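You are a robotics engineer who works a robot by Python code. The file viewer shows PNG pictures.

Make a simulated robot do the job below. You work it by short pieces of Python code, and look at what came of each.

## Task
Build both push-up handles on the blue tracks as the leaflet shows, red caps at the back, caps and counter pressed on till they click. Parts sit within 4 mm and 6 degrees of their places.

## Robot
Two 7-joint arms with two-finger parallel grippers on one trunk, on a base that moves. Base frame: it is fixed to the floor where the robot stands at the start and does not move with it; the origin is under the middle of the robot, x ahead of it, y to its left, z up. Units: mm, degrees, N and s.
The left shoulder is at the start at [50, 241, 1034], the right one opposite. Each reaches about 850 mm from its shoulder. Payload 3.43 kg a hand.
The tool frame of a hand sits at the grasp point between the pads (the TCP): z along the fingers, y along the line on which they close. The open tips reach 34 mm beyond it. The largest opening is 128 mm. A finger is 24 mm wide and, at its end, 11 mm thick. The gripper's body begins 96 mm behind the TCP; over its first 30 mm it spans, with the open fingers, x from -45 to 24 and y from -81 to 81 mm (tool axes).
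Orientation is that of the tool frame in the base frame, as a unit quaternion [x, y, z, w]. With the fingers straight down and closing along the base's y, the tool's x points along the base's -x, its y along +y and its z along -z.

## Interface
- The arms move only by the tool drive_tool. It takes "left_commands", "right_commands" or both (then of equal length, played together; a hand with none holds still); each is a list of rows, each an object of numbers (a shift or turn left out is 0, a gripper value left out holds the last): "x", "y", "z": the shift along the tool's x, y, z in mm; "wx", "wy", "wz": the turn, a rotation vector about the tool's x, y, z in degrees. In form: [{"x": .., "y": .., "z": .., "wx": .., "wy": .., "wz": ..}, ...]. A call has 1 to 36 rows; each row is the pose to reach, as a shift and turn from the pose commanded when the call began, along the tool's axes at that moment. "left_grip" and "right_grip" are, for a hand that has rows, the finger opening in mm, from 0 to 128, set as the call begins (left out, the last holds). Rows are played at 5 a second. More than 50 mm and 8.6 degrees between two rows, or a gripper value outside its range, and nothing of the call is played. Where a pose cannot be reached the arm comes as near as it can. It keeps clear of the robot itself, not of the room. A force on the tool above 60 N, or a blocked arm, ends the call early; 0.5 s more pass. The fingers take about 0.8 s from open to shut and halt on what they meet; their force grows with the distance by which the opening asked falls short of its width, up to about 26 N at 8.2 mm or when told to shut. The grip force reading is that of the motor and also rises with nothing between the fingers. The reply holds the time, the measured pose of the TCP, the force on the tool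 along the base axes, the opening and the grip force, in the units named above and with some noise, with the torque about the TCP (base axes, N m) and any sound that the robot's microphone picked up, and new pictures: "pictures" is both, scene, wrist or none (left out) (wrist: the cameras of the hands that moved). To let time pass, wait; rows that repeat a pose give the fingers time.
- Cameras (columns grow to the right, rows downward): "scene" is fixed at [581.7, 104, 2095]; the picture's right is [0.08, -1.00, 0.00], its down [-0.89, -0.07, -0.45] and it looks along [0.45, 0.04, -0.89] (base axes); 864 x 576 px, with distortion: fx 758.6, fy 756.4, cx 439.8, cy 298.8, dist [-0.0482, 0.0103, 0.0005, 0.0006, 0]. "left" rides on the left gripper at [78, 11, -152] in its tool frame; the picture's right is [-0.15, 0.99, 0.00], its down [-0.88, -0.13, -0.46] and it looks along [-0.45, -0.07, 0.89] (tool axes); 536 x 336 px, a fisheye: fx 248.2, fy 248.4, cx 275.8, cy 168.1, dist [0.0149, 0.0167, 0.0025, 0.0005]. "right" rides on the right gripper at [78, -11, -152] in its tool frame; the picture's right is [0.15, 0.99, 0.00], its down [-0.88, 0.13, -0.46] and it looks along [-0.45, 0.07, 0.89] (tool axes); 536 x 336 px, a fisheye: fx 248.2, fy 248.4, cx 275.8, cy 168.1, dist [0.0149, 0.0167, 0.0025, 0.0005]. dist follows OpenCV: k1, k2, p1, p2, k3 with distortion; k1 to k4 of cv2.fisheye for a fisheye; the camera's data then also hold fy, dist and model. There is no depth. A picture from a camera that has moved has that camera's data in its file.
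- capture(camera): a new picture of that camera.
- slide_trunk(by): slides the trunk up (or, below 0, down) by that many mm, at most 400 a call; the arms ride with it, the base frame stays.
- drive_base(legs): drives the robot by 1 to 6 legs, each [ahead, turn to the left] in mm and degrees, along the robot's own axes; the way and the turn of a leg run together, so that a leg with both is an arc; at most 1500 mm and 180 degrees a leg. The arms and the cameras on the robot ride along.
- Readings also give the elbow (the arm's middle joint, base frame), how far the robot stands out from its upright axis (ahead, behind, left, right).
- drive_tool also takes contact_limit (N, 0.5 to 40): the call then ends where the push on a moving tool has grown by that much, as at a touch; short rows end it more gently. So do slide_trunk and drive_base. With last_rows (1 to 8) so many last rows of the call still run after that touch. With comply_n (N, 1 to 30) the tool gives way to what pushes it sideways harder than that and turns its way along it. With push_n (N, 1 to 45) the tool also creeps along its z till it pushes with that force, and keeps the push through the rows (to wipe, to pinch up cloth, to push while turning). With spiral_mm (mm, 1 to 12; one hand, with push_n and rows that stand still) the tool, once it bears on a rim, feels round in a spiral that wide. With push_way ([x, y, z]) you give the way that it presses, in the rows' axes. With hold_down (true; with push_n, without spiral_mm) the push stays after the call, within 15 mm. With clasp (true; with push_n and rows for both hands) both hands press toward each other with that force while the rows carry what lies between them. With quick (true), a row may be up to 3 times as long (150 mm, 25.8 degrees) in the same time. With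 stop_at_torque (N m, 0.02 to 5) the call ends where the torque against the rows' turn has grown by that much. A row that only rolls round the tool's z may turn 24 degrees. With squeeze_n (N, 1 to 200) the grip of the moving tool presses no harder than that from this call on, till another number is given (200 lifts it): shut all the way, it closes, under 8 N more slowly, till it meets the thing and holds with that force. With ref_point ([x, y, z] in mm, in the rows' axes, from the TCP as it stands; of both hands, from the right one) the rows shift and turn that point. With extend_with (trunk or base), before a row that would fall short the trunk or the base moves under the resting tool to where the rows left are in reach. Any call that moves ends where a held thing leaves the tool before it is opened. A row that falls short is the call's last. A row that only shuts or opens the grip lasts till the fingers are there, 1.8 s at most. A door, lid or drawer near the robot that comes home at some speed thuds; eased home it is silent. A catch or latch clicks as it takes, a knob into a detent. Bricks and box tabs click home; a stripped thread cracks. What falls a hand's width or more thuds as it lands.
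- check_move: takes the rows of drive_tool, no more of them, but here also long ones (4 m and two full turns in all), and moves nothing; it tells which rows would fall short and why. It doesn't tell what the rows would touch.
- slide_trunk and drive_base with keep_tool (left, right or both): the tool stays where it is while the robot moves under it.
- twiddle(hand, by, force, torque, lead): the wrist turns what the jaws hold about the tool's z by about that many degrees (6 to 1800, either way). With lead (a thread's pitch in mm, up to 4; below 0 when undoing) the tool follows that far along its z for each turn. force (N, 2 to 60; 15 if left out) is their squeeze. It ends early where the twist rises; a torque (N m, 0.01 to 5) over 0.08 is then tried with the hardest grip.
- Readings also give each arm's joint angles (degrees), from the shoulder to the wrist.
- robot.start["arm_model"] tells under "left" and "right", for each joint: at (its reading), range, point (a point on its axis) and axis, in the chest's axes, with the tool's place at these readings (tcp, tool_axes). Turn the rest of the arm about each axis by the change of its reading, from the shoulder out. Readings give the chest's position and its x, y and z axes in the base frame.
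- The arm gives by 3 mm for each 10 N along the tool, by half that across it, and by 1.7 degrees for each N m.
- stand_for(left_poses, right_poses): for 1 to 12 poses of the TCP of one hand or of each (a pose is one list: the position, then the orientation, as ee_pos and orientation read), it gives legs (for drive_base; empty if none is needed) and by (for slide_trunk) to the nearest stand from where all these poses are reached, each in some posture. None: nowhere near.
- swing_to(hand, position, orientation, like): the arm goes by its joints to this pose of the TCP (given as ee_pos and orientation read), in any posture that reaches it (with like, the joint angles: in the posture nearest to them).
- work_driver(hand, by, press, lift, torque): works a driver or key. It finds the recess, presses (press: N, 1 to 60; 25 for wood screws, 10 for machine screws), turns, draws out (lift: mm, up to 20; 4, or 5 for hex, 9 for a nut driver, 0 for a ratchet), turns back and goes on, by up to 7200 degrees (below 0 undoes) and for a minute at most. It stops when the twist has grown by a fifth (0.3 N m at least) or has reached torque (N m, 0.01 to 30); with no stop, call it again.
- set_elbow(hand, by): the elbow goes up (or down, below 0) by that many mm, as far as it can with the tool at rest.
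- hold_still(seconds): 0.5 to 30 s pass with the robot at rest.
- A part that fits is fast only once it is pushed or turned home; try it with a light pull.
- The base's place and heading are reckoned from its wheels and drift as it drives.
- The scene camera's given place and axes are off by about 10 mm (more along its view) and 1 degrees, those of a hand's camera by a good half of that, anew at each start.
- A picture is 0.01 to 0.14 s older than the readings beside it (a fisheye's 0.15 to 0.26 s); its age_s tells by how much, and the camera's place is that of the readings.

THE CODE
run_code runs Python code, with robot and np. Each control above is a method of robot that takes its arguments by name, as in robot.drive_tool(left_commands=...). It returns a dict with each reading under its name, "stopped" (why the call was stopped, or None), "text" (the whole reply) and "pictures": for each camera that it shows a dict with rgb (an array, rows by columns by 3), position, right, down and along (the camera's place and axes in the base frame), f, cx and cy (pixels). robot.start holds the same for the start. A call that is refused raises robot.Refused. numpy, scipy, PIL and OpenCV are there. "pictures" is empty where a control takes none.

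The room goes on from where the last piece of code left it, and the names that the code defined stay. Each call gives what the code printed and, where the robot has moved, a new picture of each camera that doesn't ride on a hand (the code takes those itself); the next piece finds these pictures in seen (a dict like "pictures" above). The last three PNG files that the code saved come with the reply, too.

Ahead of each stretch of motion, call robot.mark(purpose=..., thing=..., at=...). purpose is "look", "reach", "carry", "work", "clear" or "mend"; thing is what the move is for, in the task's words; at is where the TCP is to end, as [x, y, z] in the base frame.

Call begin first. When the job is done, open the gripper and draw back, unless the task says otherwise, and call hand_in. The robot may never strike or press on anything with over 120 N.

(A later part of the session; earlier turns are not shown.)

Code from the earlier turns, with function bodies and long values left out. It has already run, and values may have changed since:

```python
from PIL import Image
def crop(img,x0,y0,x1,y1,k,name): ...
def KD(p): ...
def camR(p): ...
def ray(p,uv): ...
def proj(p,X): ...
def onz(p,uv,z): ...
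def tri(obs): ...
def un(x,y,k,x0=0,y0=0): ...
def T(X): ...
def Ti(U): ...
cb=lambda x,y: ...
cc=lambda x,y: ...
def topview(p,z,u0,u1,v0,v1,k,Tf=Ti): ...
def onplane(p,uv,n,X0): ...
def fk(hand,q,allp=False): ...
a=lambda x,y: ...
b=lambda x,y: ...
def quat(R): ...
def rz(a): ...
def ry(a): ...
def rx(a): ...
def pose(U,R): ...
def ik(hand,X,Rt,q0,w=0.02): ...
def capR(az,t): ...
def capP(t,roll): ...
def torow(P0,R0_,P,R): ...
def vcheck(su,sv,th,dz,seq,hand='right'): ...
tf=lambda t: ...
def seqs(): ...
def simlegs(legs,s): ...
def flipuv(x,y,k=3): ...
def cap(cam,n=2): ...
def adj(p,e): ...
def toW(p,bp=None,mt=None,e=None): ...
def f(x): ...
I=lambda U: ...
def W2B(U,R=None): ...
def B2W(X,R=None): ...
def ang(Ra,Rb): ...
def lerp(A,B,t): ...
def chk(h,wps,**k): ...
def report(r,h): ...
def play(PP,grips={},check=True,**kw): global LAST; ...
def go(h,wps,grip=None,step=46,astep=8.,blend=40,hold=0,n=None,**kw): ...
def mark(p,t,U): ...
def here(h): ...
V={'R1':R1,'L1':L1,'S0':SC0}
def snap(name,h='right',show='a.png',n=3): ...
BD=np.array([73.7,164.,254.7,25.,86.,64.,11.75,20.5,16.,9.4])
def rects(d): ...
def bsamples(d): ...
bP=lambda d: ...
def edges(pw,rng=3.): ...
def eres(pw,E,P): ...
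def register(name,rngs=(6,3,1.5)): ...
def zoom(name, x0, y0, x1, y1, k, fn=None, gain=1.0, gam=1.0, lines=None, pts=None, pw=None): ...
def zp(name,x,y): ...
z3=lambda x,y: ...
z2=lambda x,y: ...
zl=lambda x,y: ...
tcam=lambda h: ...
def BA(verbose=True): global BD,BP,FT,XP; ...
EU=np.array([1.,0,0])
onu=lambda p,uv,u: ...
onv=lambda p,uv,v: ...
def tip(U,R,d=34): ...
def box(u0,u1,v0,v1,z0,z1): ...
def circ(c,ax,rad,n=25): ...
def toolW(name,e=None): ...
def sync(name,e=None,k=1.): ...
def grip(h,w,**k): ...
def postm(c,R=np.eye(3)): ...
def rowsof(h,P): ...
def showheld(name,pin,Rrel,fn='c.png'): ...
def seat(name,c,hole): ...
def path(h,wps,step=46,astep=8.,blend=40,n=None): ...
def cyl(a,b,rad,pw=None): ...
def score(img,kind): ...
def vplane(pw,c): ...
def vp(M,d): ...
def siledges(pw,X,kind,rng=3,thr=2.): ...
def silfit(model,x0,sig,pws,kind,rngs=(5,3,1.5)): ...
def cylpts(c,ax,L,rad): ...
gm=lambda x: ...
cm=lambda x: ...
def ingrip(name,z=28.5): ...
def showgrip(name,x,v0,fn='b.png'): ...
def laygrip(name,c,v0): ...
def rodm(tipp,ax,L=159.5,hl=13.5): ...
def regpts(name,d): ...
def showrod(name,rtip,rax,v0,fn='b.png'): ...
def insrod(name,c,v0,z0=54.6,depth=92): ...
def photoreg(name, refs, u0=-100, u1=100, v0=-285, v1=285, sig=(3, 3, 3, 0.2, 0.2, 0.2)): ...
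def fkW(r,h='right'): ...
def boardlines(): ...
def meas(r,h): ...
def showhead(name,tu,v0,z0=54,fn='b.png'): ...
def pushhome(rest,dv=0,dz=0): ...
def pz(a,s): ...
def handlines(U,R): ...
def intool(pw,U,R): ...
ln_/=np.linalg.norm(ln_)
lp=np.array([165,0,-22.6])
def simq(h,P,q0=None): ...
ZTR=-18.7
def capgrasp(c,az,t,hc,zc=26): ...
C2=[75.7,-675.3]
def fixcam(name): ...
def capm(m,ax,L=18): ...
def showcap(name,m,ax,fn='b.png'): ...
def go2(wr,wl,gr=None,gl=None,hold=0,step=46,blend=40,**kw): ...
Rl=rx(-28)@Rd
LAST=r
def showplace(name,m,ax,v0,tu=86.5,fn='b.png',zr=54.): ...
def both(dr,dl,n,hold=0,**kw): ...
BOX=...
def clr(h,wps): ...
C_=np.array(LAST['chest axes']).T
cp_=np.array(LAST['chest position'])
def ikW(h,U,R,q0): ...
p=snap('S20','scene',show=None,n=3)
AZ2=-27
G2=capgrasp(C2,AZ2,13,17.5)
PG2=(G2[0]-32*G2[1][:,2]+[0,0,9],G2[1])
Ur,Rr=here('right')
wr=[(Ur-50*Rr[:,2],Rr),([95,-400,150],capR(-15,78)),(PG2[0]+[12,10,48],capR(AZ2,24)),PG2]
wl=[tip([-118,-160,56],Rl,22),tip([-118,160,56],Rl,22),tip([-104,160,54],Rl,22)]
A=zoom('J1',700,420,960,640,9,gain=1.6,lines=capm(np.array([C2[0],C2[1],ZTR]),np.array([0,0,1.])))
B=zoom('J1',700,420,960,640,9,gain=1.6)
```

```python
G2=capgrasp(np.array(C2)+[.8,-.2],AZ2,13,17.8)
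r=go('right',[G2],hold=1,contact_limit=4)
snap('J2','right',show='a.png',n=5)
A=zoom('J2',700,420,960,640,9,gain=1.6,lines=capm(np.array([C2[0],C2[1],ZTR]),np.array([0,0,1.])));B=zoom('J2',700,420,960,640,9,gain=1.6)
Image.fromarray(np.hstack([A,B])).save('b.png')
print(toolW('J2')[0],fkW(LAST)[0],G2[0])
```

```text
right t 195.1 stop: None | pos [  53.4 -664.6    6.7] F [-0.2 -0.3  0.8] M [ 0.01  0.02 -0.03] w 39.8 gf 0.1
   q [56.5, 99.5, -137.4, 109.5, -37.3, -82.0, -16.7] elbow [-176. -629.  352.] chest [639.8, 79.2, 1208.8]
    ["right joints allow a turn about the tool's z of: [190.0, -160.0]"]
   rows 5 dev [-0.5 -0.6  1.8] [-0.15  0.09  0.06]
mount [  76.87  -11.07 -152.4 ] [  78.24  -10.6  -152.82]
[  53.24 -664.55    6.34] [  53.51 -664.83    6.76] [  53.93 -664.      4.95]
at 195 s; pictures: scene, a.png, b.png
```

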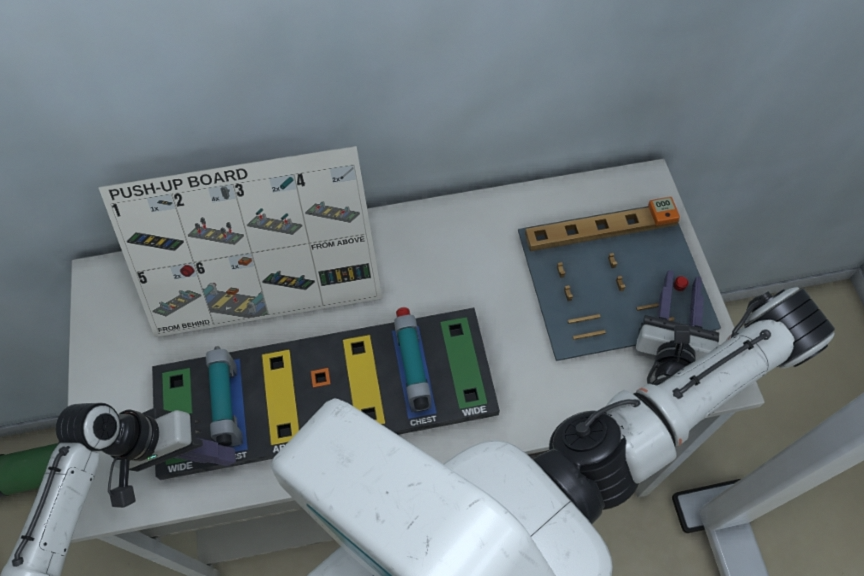

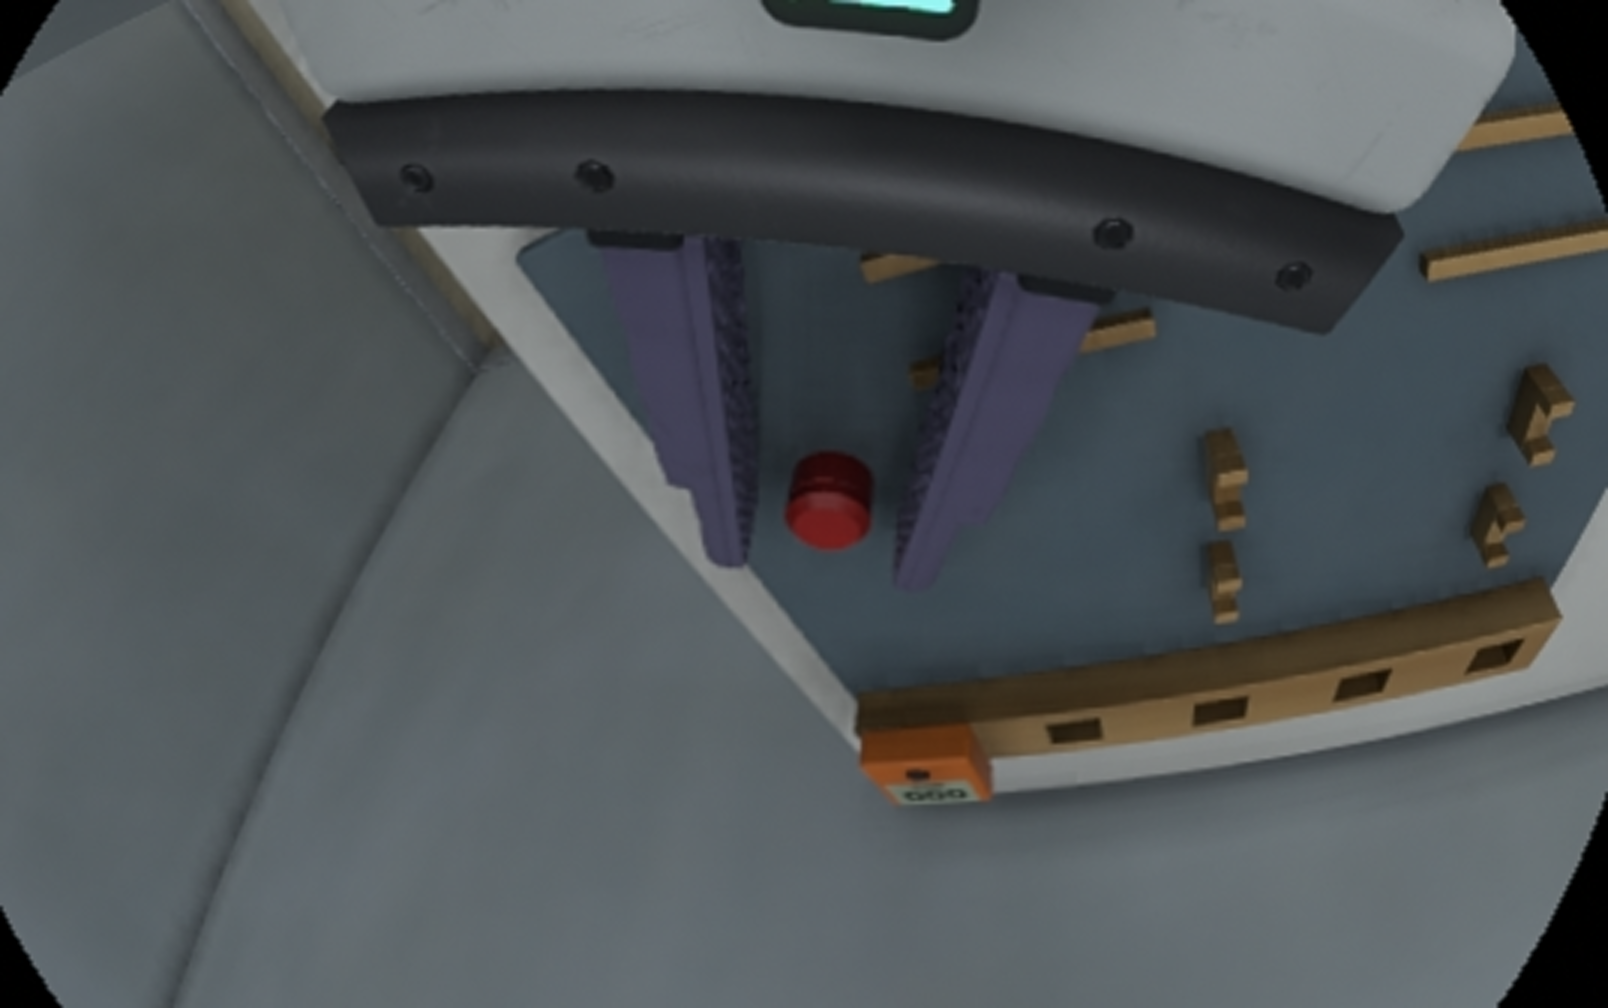

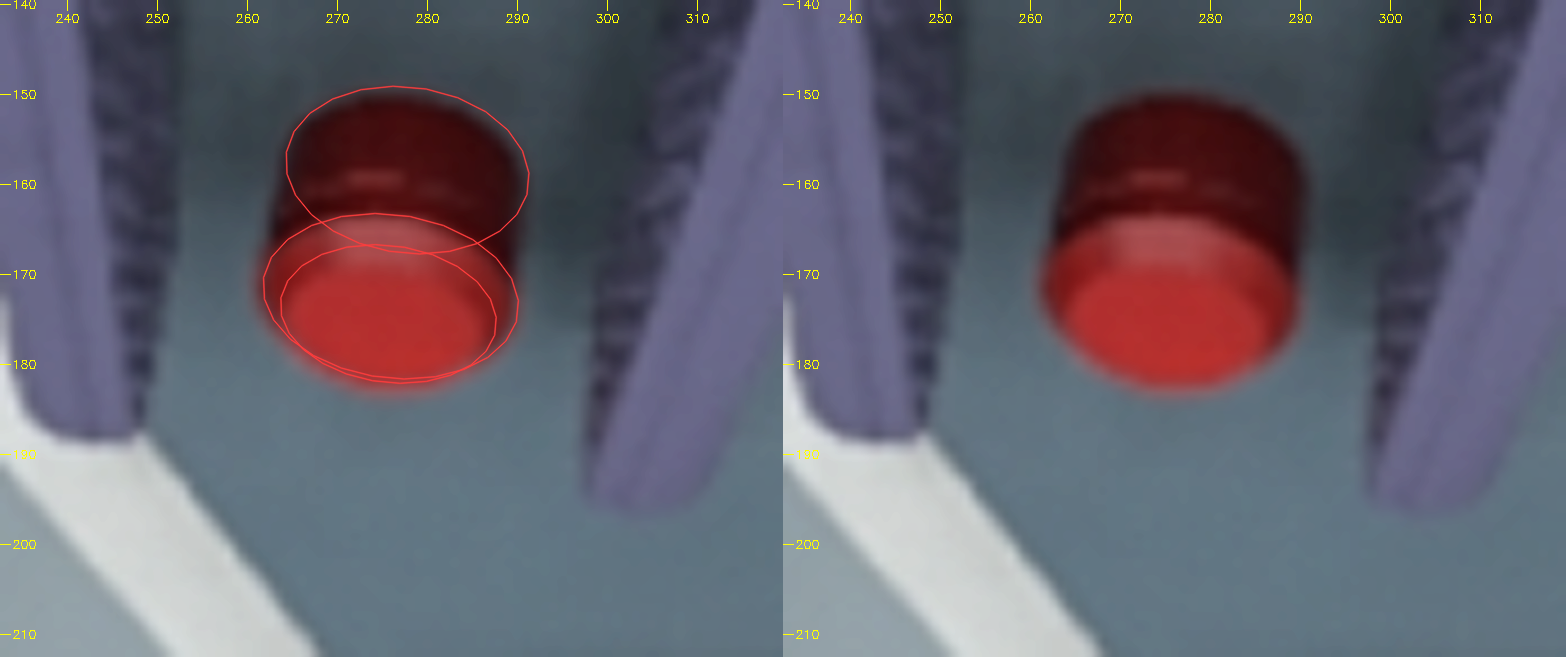

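```python
U,R=here('right');Um=B2W(*meas(LAST,'right'))[0];print(U,Um)
r=play({'right':[W2B(U+[0,0,-1.7],R)]},{'right':0},check=False)
snap('J3','right',show=None,n=5)
Ug,Rg_=B2W(*meas(LAST,'right'));cax2=Rg_.T@[0,0,1];cm2=Rg_.T@(np.array([C2[0]+1,C2[1]-.6,ZTR])-Ug)+[1,0,-.6];print(cm2,cax2);cm2[1]=0
showcap('J3',cm2,cax2)
```

```text
[  53.83 -664.12    5.31] [  53.43 -664.63    6.73]
right t 195.9 stop: None | pos [  54.8 -664.7    5.2] F [-0.2 -0.   0. ] M [0.   0.01 0.  ] w 23.1 gf 25.7
   q [54.7, 98.2, -136.5, 108.8, -36.7, -82.8, -15.6] elbow [-169. -626.  352.] chest [640.7, 79.5, 1210.6]
    ["right joints allow a turn about the tool's z of: [190.0, -160.0]"]
   rows 1 dev [ 1.  -0.5  1.6] [-0.07 -0.03  0.05]
mount [  75.48  -11.46 -154.5 ] [  76.76  -11.42 -153.97]
[-16.76   0.08  28.71] [ 0.97  0.   -0.22]
at 196 s; pictures: scene, b.png
```

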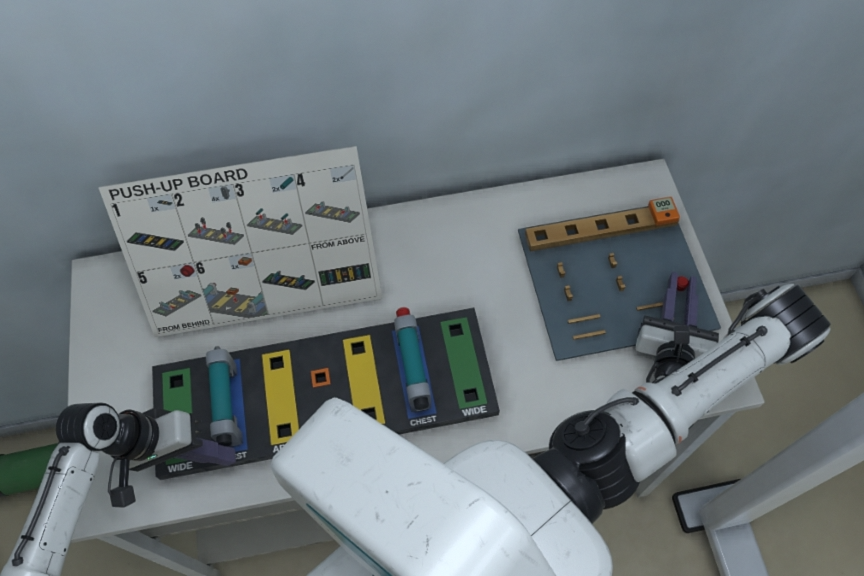

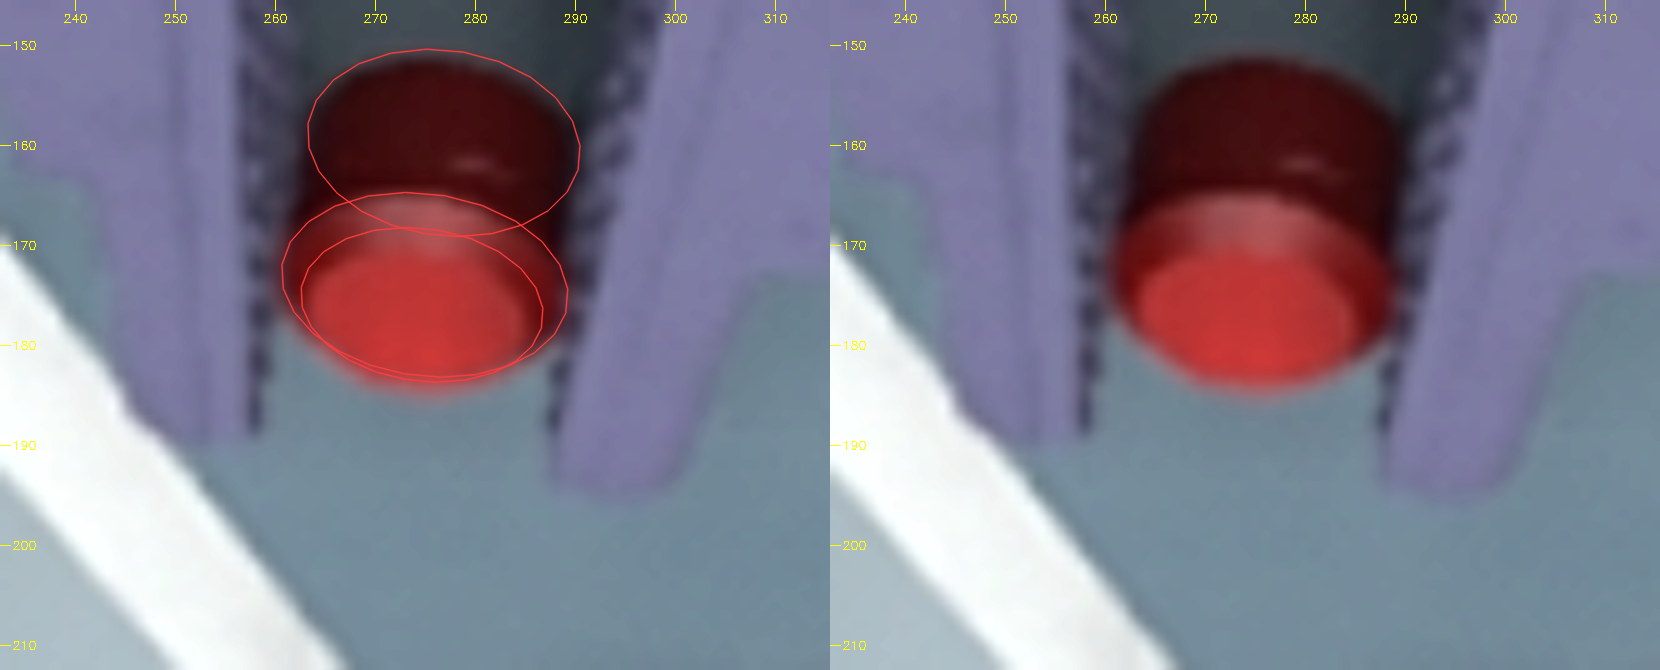

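```python
cm2=cm2+.5*cax2+.5*np.array([.22,0,.97]);cap2_t=cm2+[-1,0,.6]
t2=np.degrees(np.arctan2(-cax2[2],cax2[0]));Rc2=capP(t2,30);print(t2,cm2,Rc2@cax2)
def cpose(m,R=None):
    R=Rc2 if R is None else R;return (np.array(m,float)-R@cap2_t,R)
U,R=here('right')
wr=[(U+[0,4,55],capR(AZ2,20)),([95,-400,150],capR(-15,78)),cpose([80,-150,125],capP(8,20)),cpose([93,118,112]),cpose([93,159.5,55])]
print(chk('right',wr+[cpose([74,160,55])]))
clr('right',wr)
o=[]
for nm in('H10','H15'):
    L=postm([BD[5],160,54.7])[:2]+[circ([73.4,160,54.7],EU,6.5),circ([86.5,160,54.3],EU,3.5),circ([82.5,160,54.3],EU,5.5)]
    o.append(zoom(nm,1270,620,1490,820,10,gain=1.8,lines=L,pw=toW(V[nm],e=V[nm]['efree'])))
Image.fromarray(np.hstack(o)).save('b.png')
```

```text
12.94101092933329 [-16.16   0.    29.09] [ 1. -0. -0.]
right hand would fall short: row 4, 5, 6 (row 4: joint 1, 2 at its end (1 is at the shoulder); short by 113.0 mm and 5.0 degrees; another posture of the arm reaches the last pose; with extend_with the robot looks for a place from which the rows are in reach)
[  54. -663.   22.] [  55.  105. -133.  113.  -38.  -77.  -20. -196. -635.  371.] leaf 271.0 Hv -575.0 zmin 1.0
[  55. -654.   54.] [  54.  116. -122.  122.  -34.  -65.  -30. -241. -640.  407.] leaf 281.0 Hv -572.0 zmin 30.6
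[  60. -624.   72.] [  50.  121. -111.  129.  -22.  -56.  -41. -259. -636.  433.] leaf 277.0 Hv -552.0 zmin 44.7
[  65. -590.   84.] [  45.  124.  -98.  134.   -5.  -51.  -53. -259. -629.  453.] leaf 266.0 Hv -528.0 zmin 53.3
[  70. -556.   95.] [  39.  125.  -84.  136.   15.  -48.  -64. -250. -620.  472.] leaf 254.0 Hv -505.0 zmin 62.5
[  76. -522.  107.] [  32.  126.  -69.  136.   37.  -46.  -76. -235. -609.  489.] leaf 238.0 Hv -482.0 zmin 72.4
[  81. -489.  119.] [  26.  126.  -55.  134.   58.  -47.  -89. -218. -599.  500.] leaf 221.0 Hv -459.0 zmin 83.0
[  86. -455.  131.] [  22.  123.  -42.  130.   77.  -52. -100. -199. -595.  497.] leaf 203.0 Hv -435.0 zmin 94.3
[  92. -421.  142.] [  17.  117.  -30.  124.   90.  -62. -109. -174. -596.  478.] leaf 183.0 Hv -410.0 zmin 106.2
[  95. -378.  149.] [   8.  109.  -13.  119.   96.  -71. -112. -142. -595.  446.] leaf 165.0 Hv -378.0 zmin 112.9
[  97. -334.  150.] [ -10.  108.    6.  116.  100.  -72. -113. -116. -581.  436.] leaf 153.0 Hv -343.0 zmin 112.5
[  98. -290.  150.] [ -23.  113.   17.  112.  109.  -66. -117.  -94. -555.  455.] leaf 138.0 Hv -306.0 zmin 111.5
[  99. -246.  150.] [ -33.  119.   24.  108.  118.  -62. -121.  -72. -527.  466.] leaf 123.0 Hv -267.0 zmin 110.2
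[ 100. -202.  150.] [ -41.  123.   31.  103.  126.  -60. -127.  -52. -499.  468.] leaf 107.0 Hv -227.0 zmin 108.2
[ 102. -158.  150.] [ -49.  128.   37.   97.  132.  -58. -131.  -33. -469.  466.] leaf 92.0 Hv -186.0 zmin 106.1
[ 104. -114.  148.] [ -54.  134.   41.   93.  137.  -57. -132.  -18. -436.  463.] leaf 83.0 Hv -145.0 zmin 103.1
[106. -70. 145.] [ -59.  140.   45.   87.  140.  -55. -132.   -6. -402.  459.] leaf 76.0 Hv -104.0 zmin 99.8
[109. -26. 142.] [ -64.  146.   48.   81.  143.  -55. -133.    3. -366.  450.] leaf 68.0 Hv -63.0 zmin 96.6
[111.  18. 139.] [ -68.  152.   51.   74.  146.  -55. -134.    8. -330.  438.] leaf 61.0 Hv -22.0 zmin 93.4
[114.  62. 136.] [ -73.  158.   54.   64.  148.  -56. -135.    9. -292.  422.] leaf 53.0 Hv 19.0 zmin 90.3
[116. 104. 125.] [ -78.  165.   56.   53.  150.  -58. -137.    5. -251.  399.] leaf 43.0 Hv 59.0 zmin 78.9
[116. 128. 103.] [ -82.  170.   57.   45.  150.  -59. -139.   -1. -224.  376.] leaf 31.0 Hv 82.0 zmin 56.8
[116. 139.  87.] [ -85.  173.   57.   40.  150.  -60. -140.   -7. -208.  360.] leaf 23.0 Hv 94.0 zmin 40.7
[116. 145.  79.] [ -87.  175.   58.   37.  151.  -60. -141.  -11. -199.  351.] leaf 19.0 Hv 100.0 zmin 32.7
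[116. 147.  77.] [ -87.  176.   58.   36.  151.  -61. -141.  -12. -197.  348.] leaf 18.0 Hv 101.0 zmin 30.2
at 196 s; pictures: scene, b.png
```

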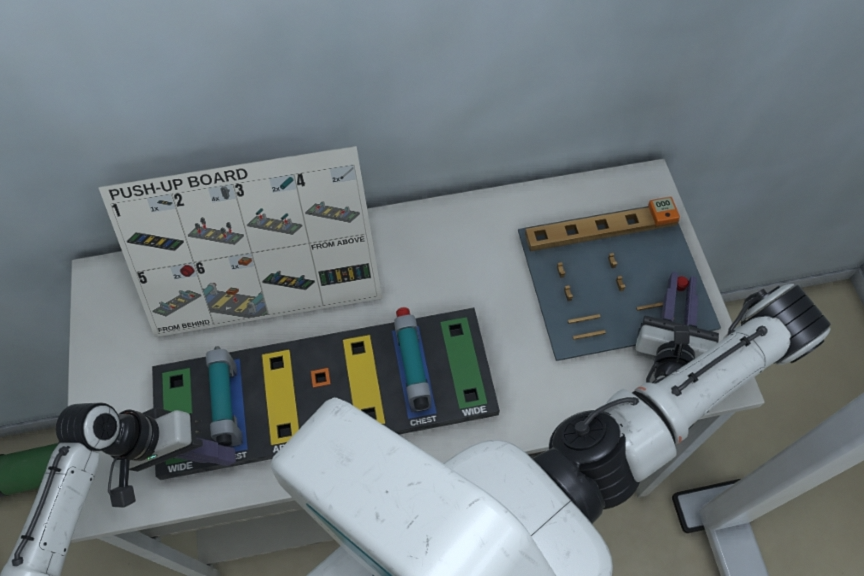

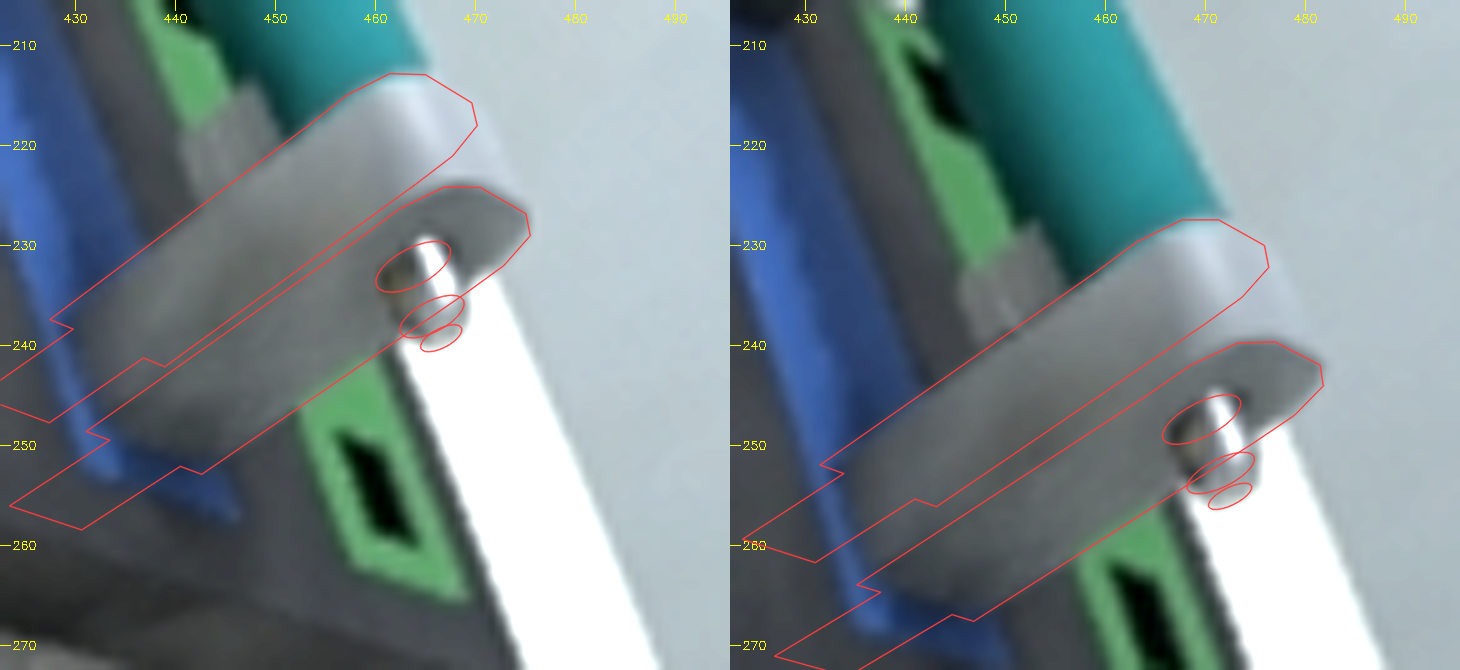

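```python
tail=[cpose([80,-150,120],capP(8,22)),cpose([93,118,112]),cpose([93,159.5,55])]
cands={
'a':[(U+[8,0,45],capR(AZ2,22)),([115,-570,85],capR(-22,58)),([110,-380,120],capP(-3,12))],
'b':[(U+[15,5,40],capR(AZ2,20)),([140,-560,80],capR(-27,45)),([125,-380,120],rz(-12)@capP(-10,15))],
'c':[(U+[10,5,40],capR(AZ2,20)),([120,-540,70],capR(-15,50)),([115,-350,115],capP(-5,20))],
'd':[(U+[10,0,40],capR(AZ2,25)),([110,-600,60],capR(-15,60)),([110,-400,110],capP(0,20))],
'e':[(U+[15,8,40],capR(-22,20)),([130,-530,70],capR(5,42)),([115,-350,115],capP(-8,28))],
}
for k,w in cands.items():
    P=path('right',w+tail);Q=simq('right',P)
    print(k,len(P),robot.check_move(right_commands=rowsof('right',P))['text'][:150])
    print(Q[[2,5,8,11,14,-1]].round())
```

```text
a 26 right hand would fall short: row 20, 21, 22, 23, 24, 25, 26 (row 20: joint 1, 2 at its end (1 is at the shoulder); short by 20.0 mm and 1.0 degrees; a
[[  50.  120. -110.  123.  -19.  -50.  -41. -252. -637.  427.]
 [  21.  125.  -68.  121.   42.  -30.  -78. -206. -597.  497.]
 [   3.  129.  -42.  116.  109.  -29. -135. -166. -556.  531.]
 [  -8.  117.  -12.  107.  123.  -55. -146. -120. -565.  477.]
 [ -36.  127.   18.  102.  137.  -53. -141.  -60. -494.  488.]
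 [ -85.  177.   49.   36.  161.  -59. -144.  -16. -191.  358.]]
b 25 every row is in reach
[[  54.  116. -107.  124.  -12.  -54.  -48. -237. -639.  410.]
 [  48.  113.  -74.  123.   46.  -51.  -90. -211. -631.  417.]
 [  50.  106.  -60.  117.   84.  -59. -117. -183. -627.  396.]
 [  55.   85.  -51.  110.   95.  -78. -120. -105. -590.  331.]
 [  63.   60.  -52.   98.   95.  -90. -118.  -27. -495.  281.]
 [  74.    5.  -60.   36.   86.  -77. -132.  -19. -202.  271.]]
c 26 every row is in reach
[[  52.  117. -111.  124.  -22.  -53.  -42. -243. -638.  416.]
 [  33.  119.  -74.  125.   31.  -35.  -80. -213. -618.  459.]
 [  13.  122.  -45.  119.   94.  -29. -127. -176. -587.  496.]
 [   5.  101.  -15.  108.  111.  -61. -140. -130. -601.  400.]
 [ -43.  121.   29.  102.  129.  -56. -135.  -53. -510.  455.]
 [ -87.  176.   56.   36.  153.  -60. -142.  -13. -195.  351.]]
d 27 right hand would fall short: row 21, 22, 23, 24, 25, 26, 27 (row 21: joint 1, 2 at its end (1 is at the shoulder); short by 20.0 mm and 1.0 degrees; a
[[  51.  119. -112.  120.  -24.  -49.  -37. -249. -637.  424.]
 [  19.  124.  -76.  116.   21.  -20.  -65. -201. -597.  494.]
 [ -24.  144.  -52.  110.   41.   19.  -61. -100. -460.  561.]
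 [ -36.  155.  -42.  102.   36.   48.  -46.  -68. -383.  560.]
 [ -39.  169.  -29.  103.   41.   52.  -32.  -77. -303.  570.]
 [ -79.  194.  -11.   36.   50.   64.   16.  -60. -132.  381.]]
e 26 every row is in reach
[[  51.  117. -115.  120.  -39.  -50.  -32. -243. -638.  418.]
 [  35.  120.  -86.  121.  -19.  -21.  -50. -224. -621.  459.]
 [   0.  130.  -51.  119.    7.    4.  -47. -160. -551.  533.]
 [ -19.  139.  -33.  109.   15.   31.  -30. -109. -481.  556.]
 [ -33.  158.  -14.  104.   21.   42.  -12.  -78. -364.  572.]
 [ -79.  189.    6.   36.   31.   61.   20.  -45. -150.  383.]]
at 196 s; pictures: scene
```

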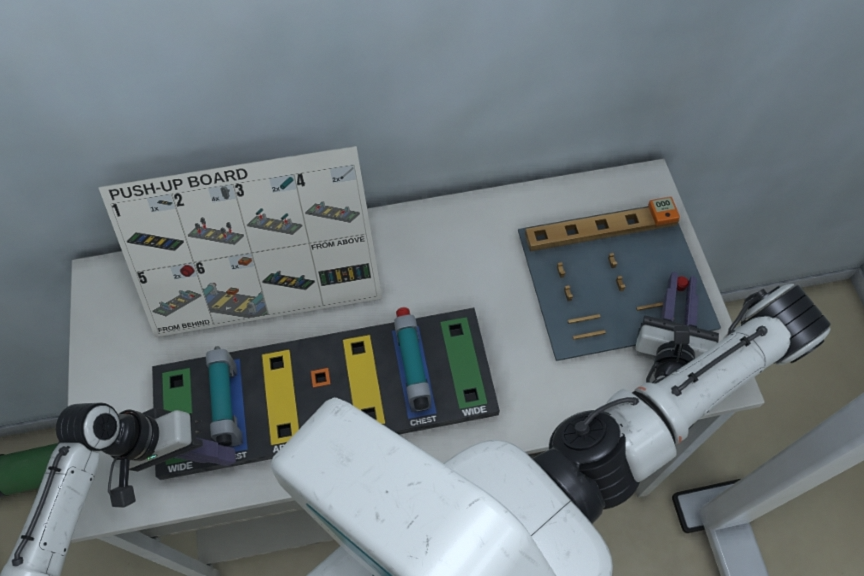

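```python
wr=cands['b']+tail
clr('right',wr);print(chk('right',wr+[cpose([74,160,55])]))
LF=np.array([[165,-131,-22.6],[165,287,-22.6],[314,287,239],[314,-131,239],[165,-131,-22.6]])
LFd=np.concatenate([np.linspace(LF[i],LF[i+1],20) for i in range(4)])
pw=toW(V['H10'],e=V['H10']['efree'])
keep=lambda X:X[(X-pw['position'])@pw['along']>20]
A=zoom('H10',0,500,1608,1008,3,gain=1.3,lines=[keep(LFd[:20]),keep(LFd[60:])],pw=pw)
Image.fromarray(A).save('b.png')
zoom('S20',60,120,460,380,4,'c.png',lines=[LFd])
```

```text
[  60. -662.   21.] [  56.  105. -132.  113.  -37.  -75.  -21. -197. -635.  371.] leaf 264.0 Hv -575.0 zmin -0.2
[  75. -649.   45.] [  55.  113. -120.  119.  -30.  -62.  -33. -232. -640.  398.] leaf 257.0 Hv -569.0 zmin 20.9
[  97. -620.   58.] [  54.  116. -107.  124.  -12.  -54.  -48. -237. -639.  410.] leaf 235.0 Hv -549.0 zmin 30.9
[ 120. -589.   70.] [  51.  115.  -94.  124.   10.  -51.  -63. -228. -636.  415.] leaf 208.0 Hv -529.0 zmin 39.3
[ 135. -556.   80.] [  49.  113.  -82.  123.   31.  -51.  -78. -215. -633.  416.] leaf 185.0 Hv -511.0 zmin 47.1
[ 137. -523.   88.] [  48.  113.  -74.  123.   46.  -51.  -90. -211. -631.  417.] leaf 175.0 Hv -495.0 zmin 52.8
[ 134. -490.   96.] [  48.  112.  -69.  122.   60.  -51. -100. -206. -630.  416.] leaf 168.0 Hv -481.0 zmin 57.9
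[ 131. -456.  103.] [  49.  109.  -64.  120.   73.  -54. -110. -197. -629.  408.] leaf 158.0 Hv -464.0 zmin 63.4
[ 129. -423.  110.] [  50.  106.  -60.  117.   84.  -59. -117. -183. -627.  396.] leaf 147.0 Hv -445.0 zmin 69.3
[ 125. -387.  118.] [  51.  101.  -57.  114.   91.  -65. -122. -163. -622.  379.] leaf 133.0 Hv -422.0 zmin 75.7
[ 121. -343.  124.] [  53.   93.  -53.  112.   94.  -72. -122. -135. -609.  356.] leaf 122.0 Hv -382.0 zmin 81.9
[ 116. -298.  129.] [  55.   85.  -51.  110.   95.  -78. -120. -105. -590.  331.] leaf 114.0 Hv -338.0 zmin 87.1
[ 111. -254.  134.] [  58.   77.  -50.  107.   95.  -84. -119.  -76. -563.  309.] leaf 106.0 Hv -292.0 zmin 92.2
[ 106. -210.  139.] [  60.   68.  -51.  103.   95.  -88. -118.  -49. -531.  293.] leaf 97.0 Hv -246.0 zmin 96.1
[ 103. -165.  143.] [  63.   60.  -52.   98.   95.  -90. -118.  -27. -495.  281.] leaf 88.0 Hv -199.0 zmin 99.1
[ 103. -120.  143.] [  65.   53.  -53.   94.   94.  -91. -116.  -10. -458.  272.] leaf 81.0 Hv -155.0 zmin 98.5
[106. -75. 141.] [  67.   46.  -54.   89.   92.  -90. -115.    1. -421.  267.] leaf 74.0 Hv -112.0 zmin 96.2
[109. -30. 140.] [  69.   39.  -56.   82.   91.  -88. -115.    9. -383.  265.] leaf 67.0 Hv -70.0 zmin 93.9
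[111.  15. 138.] [  71.   31.  -57.   75.   89.  -87. -116.   12. -343.  265.] leaf 60.0 Hv -27.0 zmin 91.7
[114.  60. 136.] [  73.   24.  -58.   65.   88.  -85. -119.   11. -301.  269.] leaf 53.0 Hv 16.0 zmin 89.4
[116. 103. 126.] [  75.   16.  -59.   54.   88.  -83. -123.    3. -257.  274.] leaf 43.0 Hv 58.0 zmin 79.4
[116. 127. 104.] [  75.   10.  -59.   45.   87.  -80. -127.   -7. -230.  273.] leaf 31.0 Hv 82.0 zmin 57.3
[116. 139.  87.] [  74.    7.  -60.   40.   86.  -78. -129.  -14. -214.  271.] leaf 23.0 Hv 94.0 zmin 40.9
[116. 145.  79.] [  74.    5.  -60.   37.   86.  -77. -131.  -18. -205.  271.] leaf 19.0 Hv 100.0 zmin 32.7
[116. 147.  77.] [  74.    5.  -60.   36.   86.  -77. -132.  -19. -202.  271.] leaf 18.0 Hv 101.0 zmin 30.2
every row is in reach
at 196 s; pictures: scene, b.png, c.png
```

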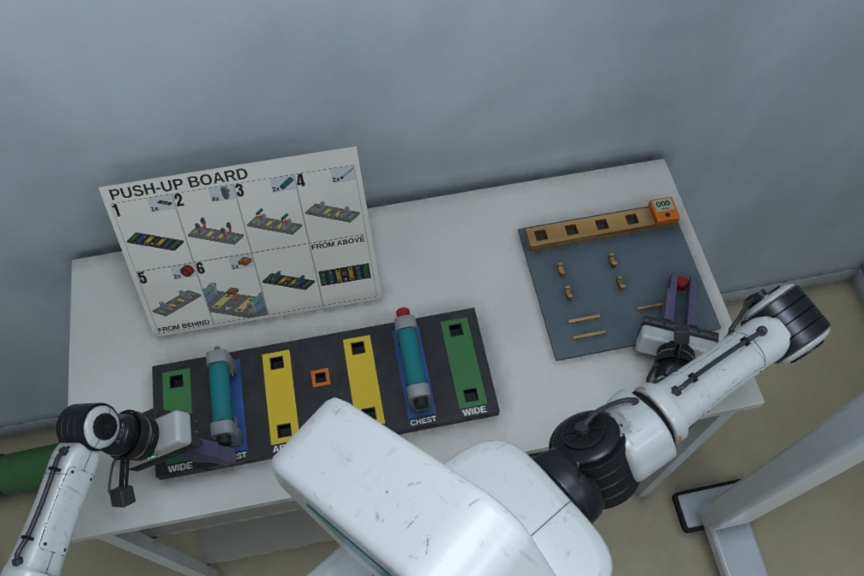

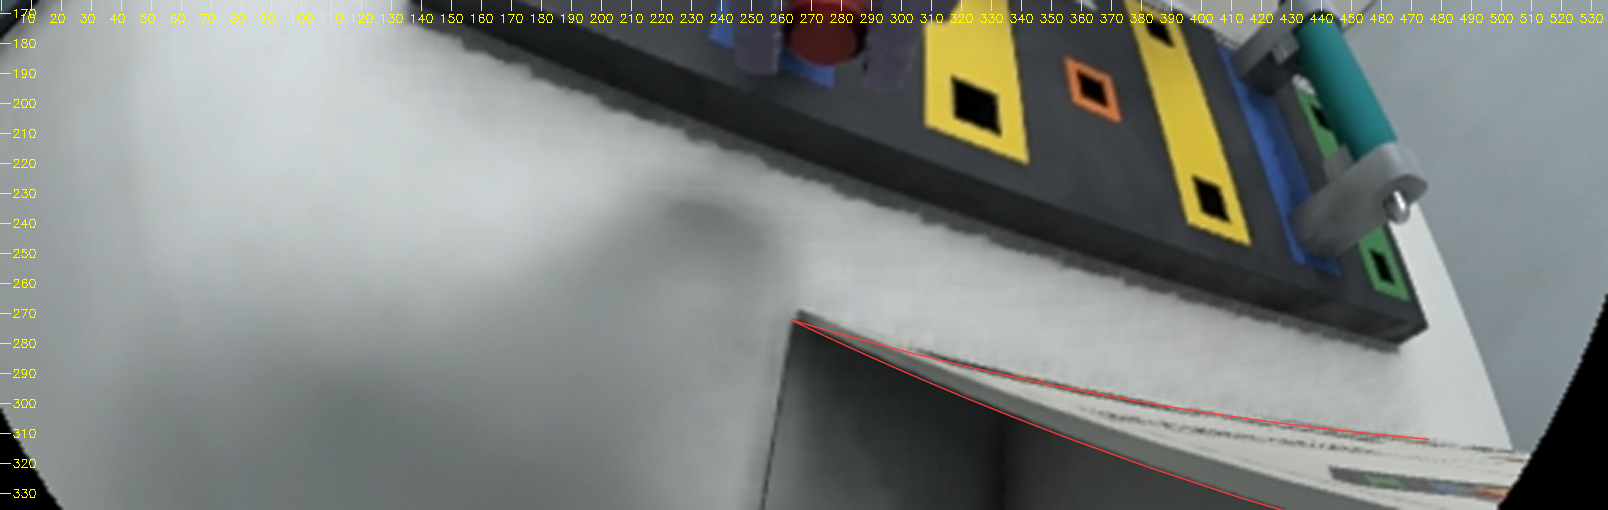

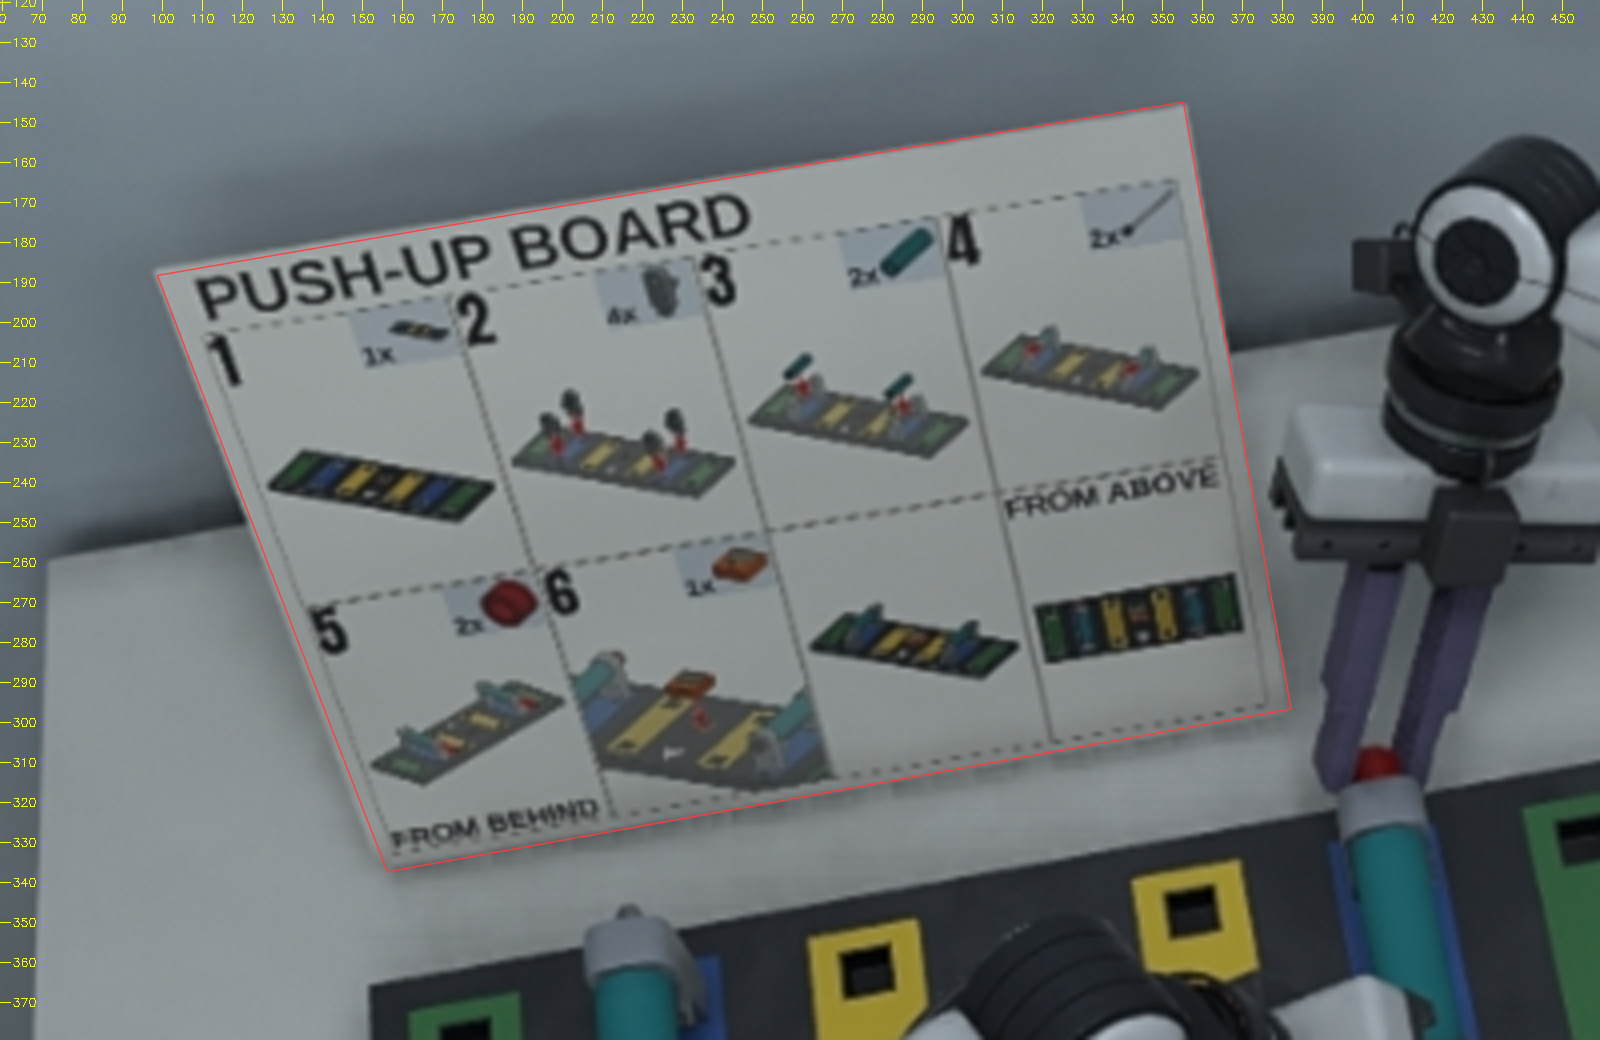

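```python
lp=lp+4*ln_
wr=cands['b']+[cpose([80,-150,120],capP(8,22)),cpose([92,110,112]),cpose([92.5,146,76])]
mark('carry','red cap',cpose([75,160,54.7])[0])
r=go('right',wr,hold=1)
snap('J4','right',show='a.png',n=5);register('J4');c=showplace('J4',cm2,cax2,160)
report(LAST,'left')
```

```text
right t 201.0 stop: None | pos [113.3 133.1  98.3] F [ 0.   0.  -0.7] M [ 0.01 -0.03  0.04] w 23.1 gf 25.4
   q [73.1, 8.1, -54.5, 44.0, 81.7, -81.7, -127.3] elbow [ -13. -220.  260.] chest [639.6, 79.3, 1207.1]
    ["right joints allow a turn about the tool's z of: [300.0, -40.0]"]
   rows 25 dev [-2.5 -0.4  0.5] [-0.11 -0.19  0.19]
mount [  77.75  -11.16 -151.15] [  75.47  -11.71 -151.27]
J4 edges 238 of 239 rms 0.13 e [ 0.76  1.53  0.49 -0.09 -0.13 -0.03] bias 0.25
mouth [ 89.4  144.91  76.36] [57.3   0.09  0.09] fk [ 90.   145.49  76.44] [57.3   0.12  0.15]
left t 201.0 stop: None | pos [-105.3  170.    75.6] F [ 0.1 -0.3  0.4] M [ 0.02 -0.01  0.01] w 0.0 gf 19.5
   q [80.0, 40.6, -85.8, 89.6, 108.9, -78.4, 17.1] elbow [-394.  365.  299.] chest [639.6, 79.3, 1207.1]
    ["right joints allow a turn about the tool's z of: [300.0, -40.0]"]
at 201 s; pictures: scene, a.png, b.png
```

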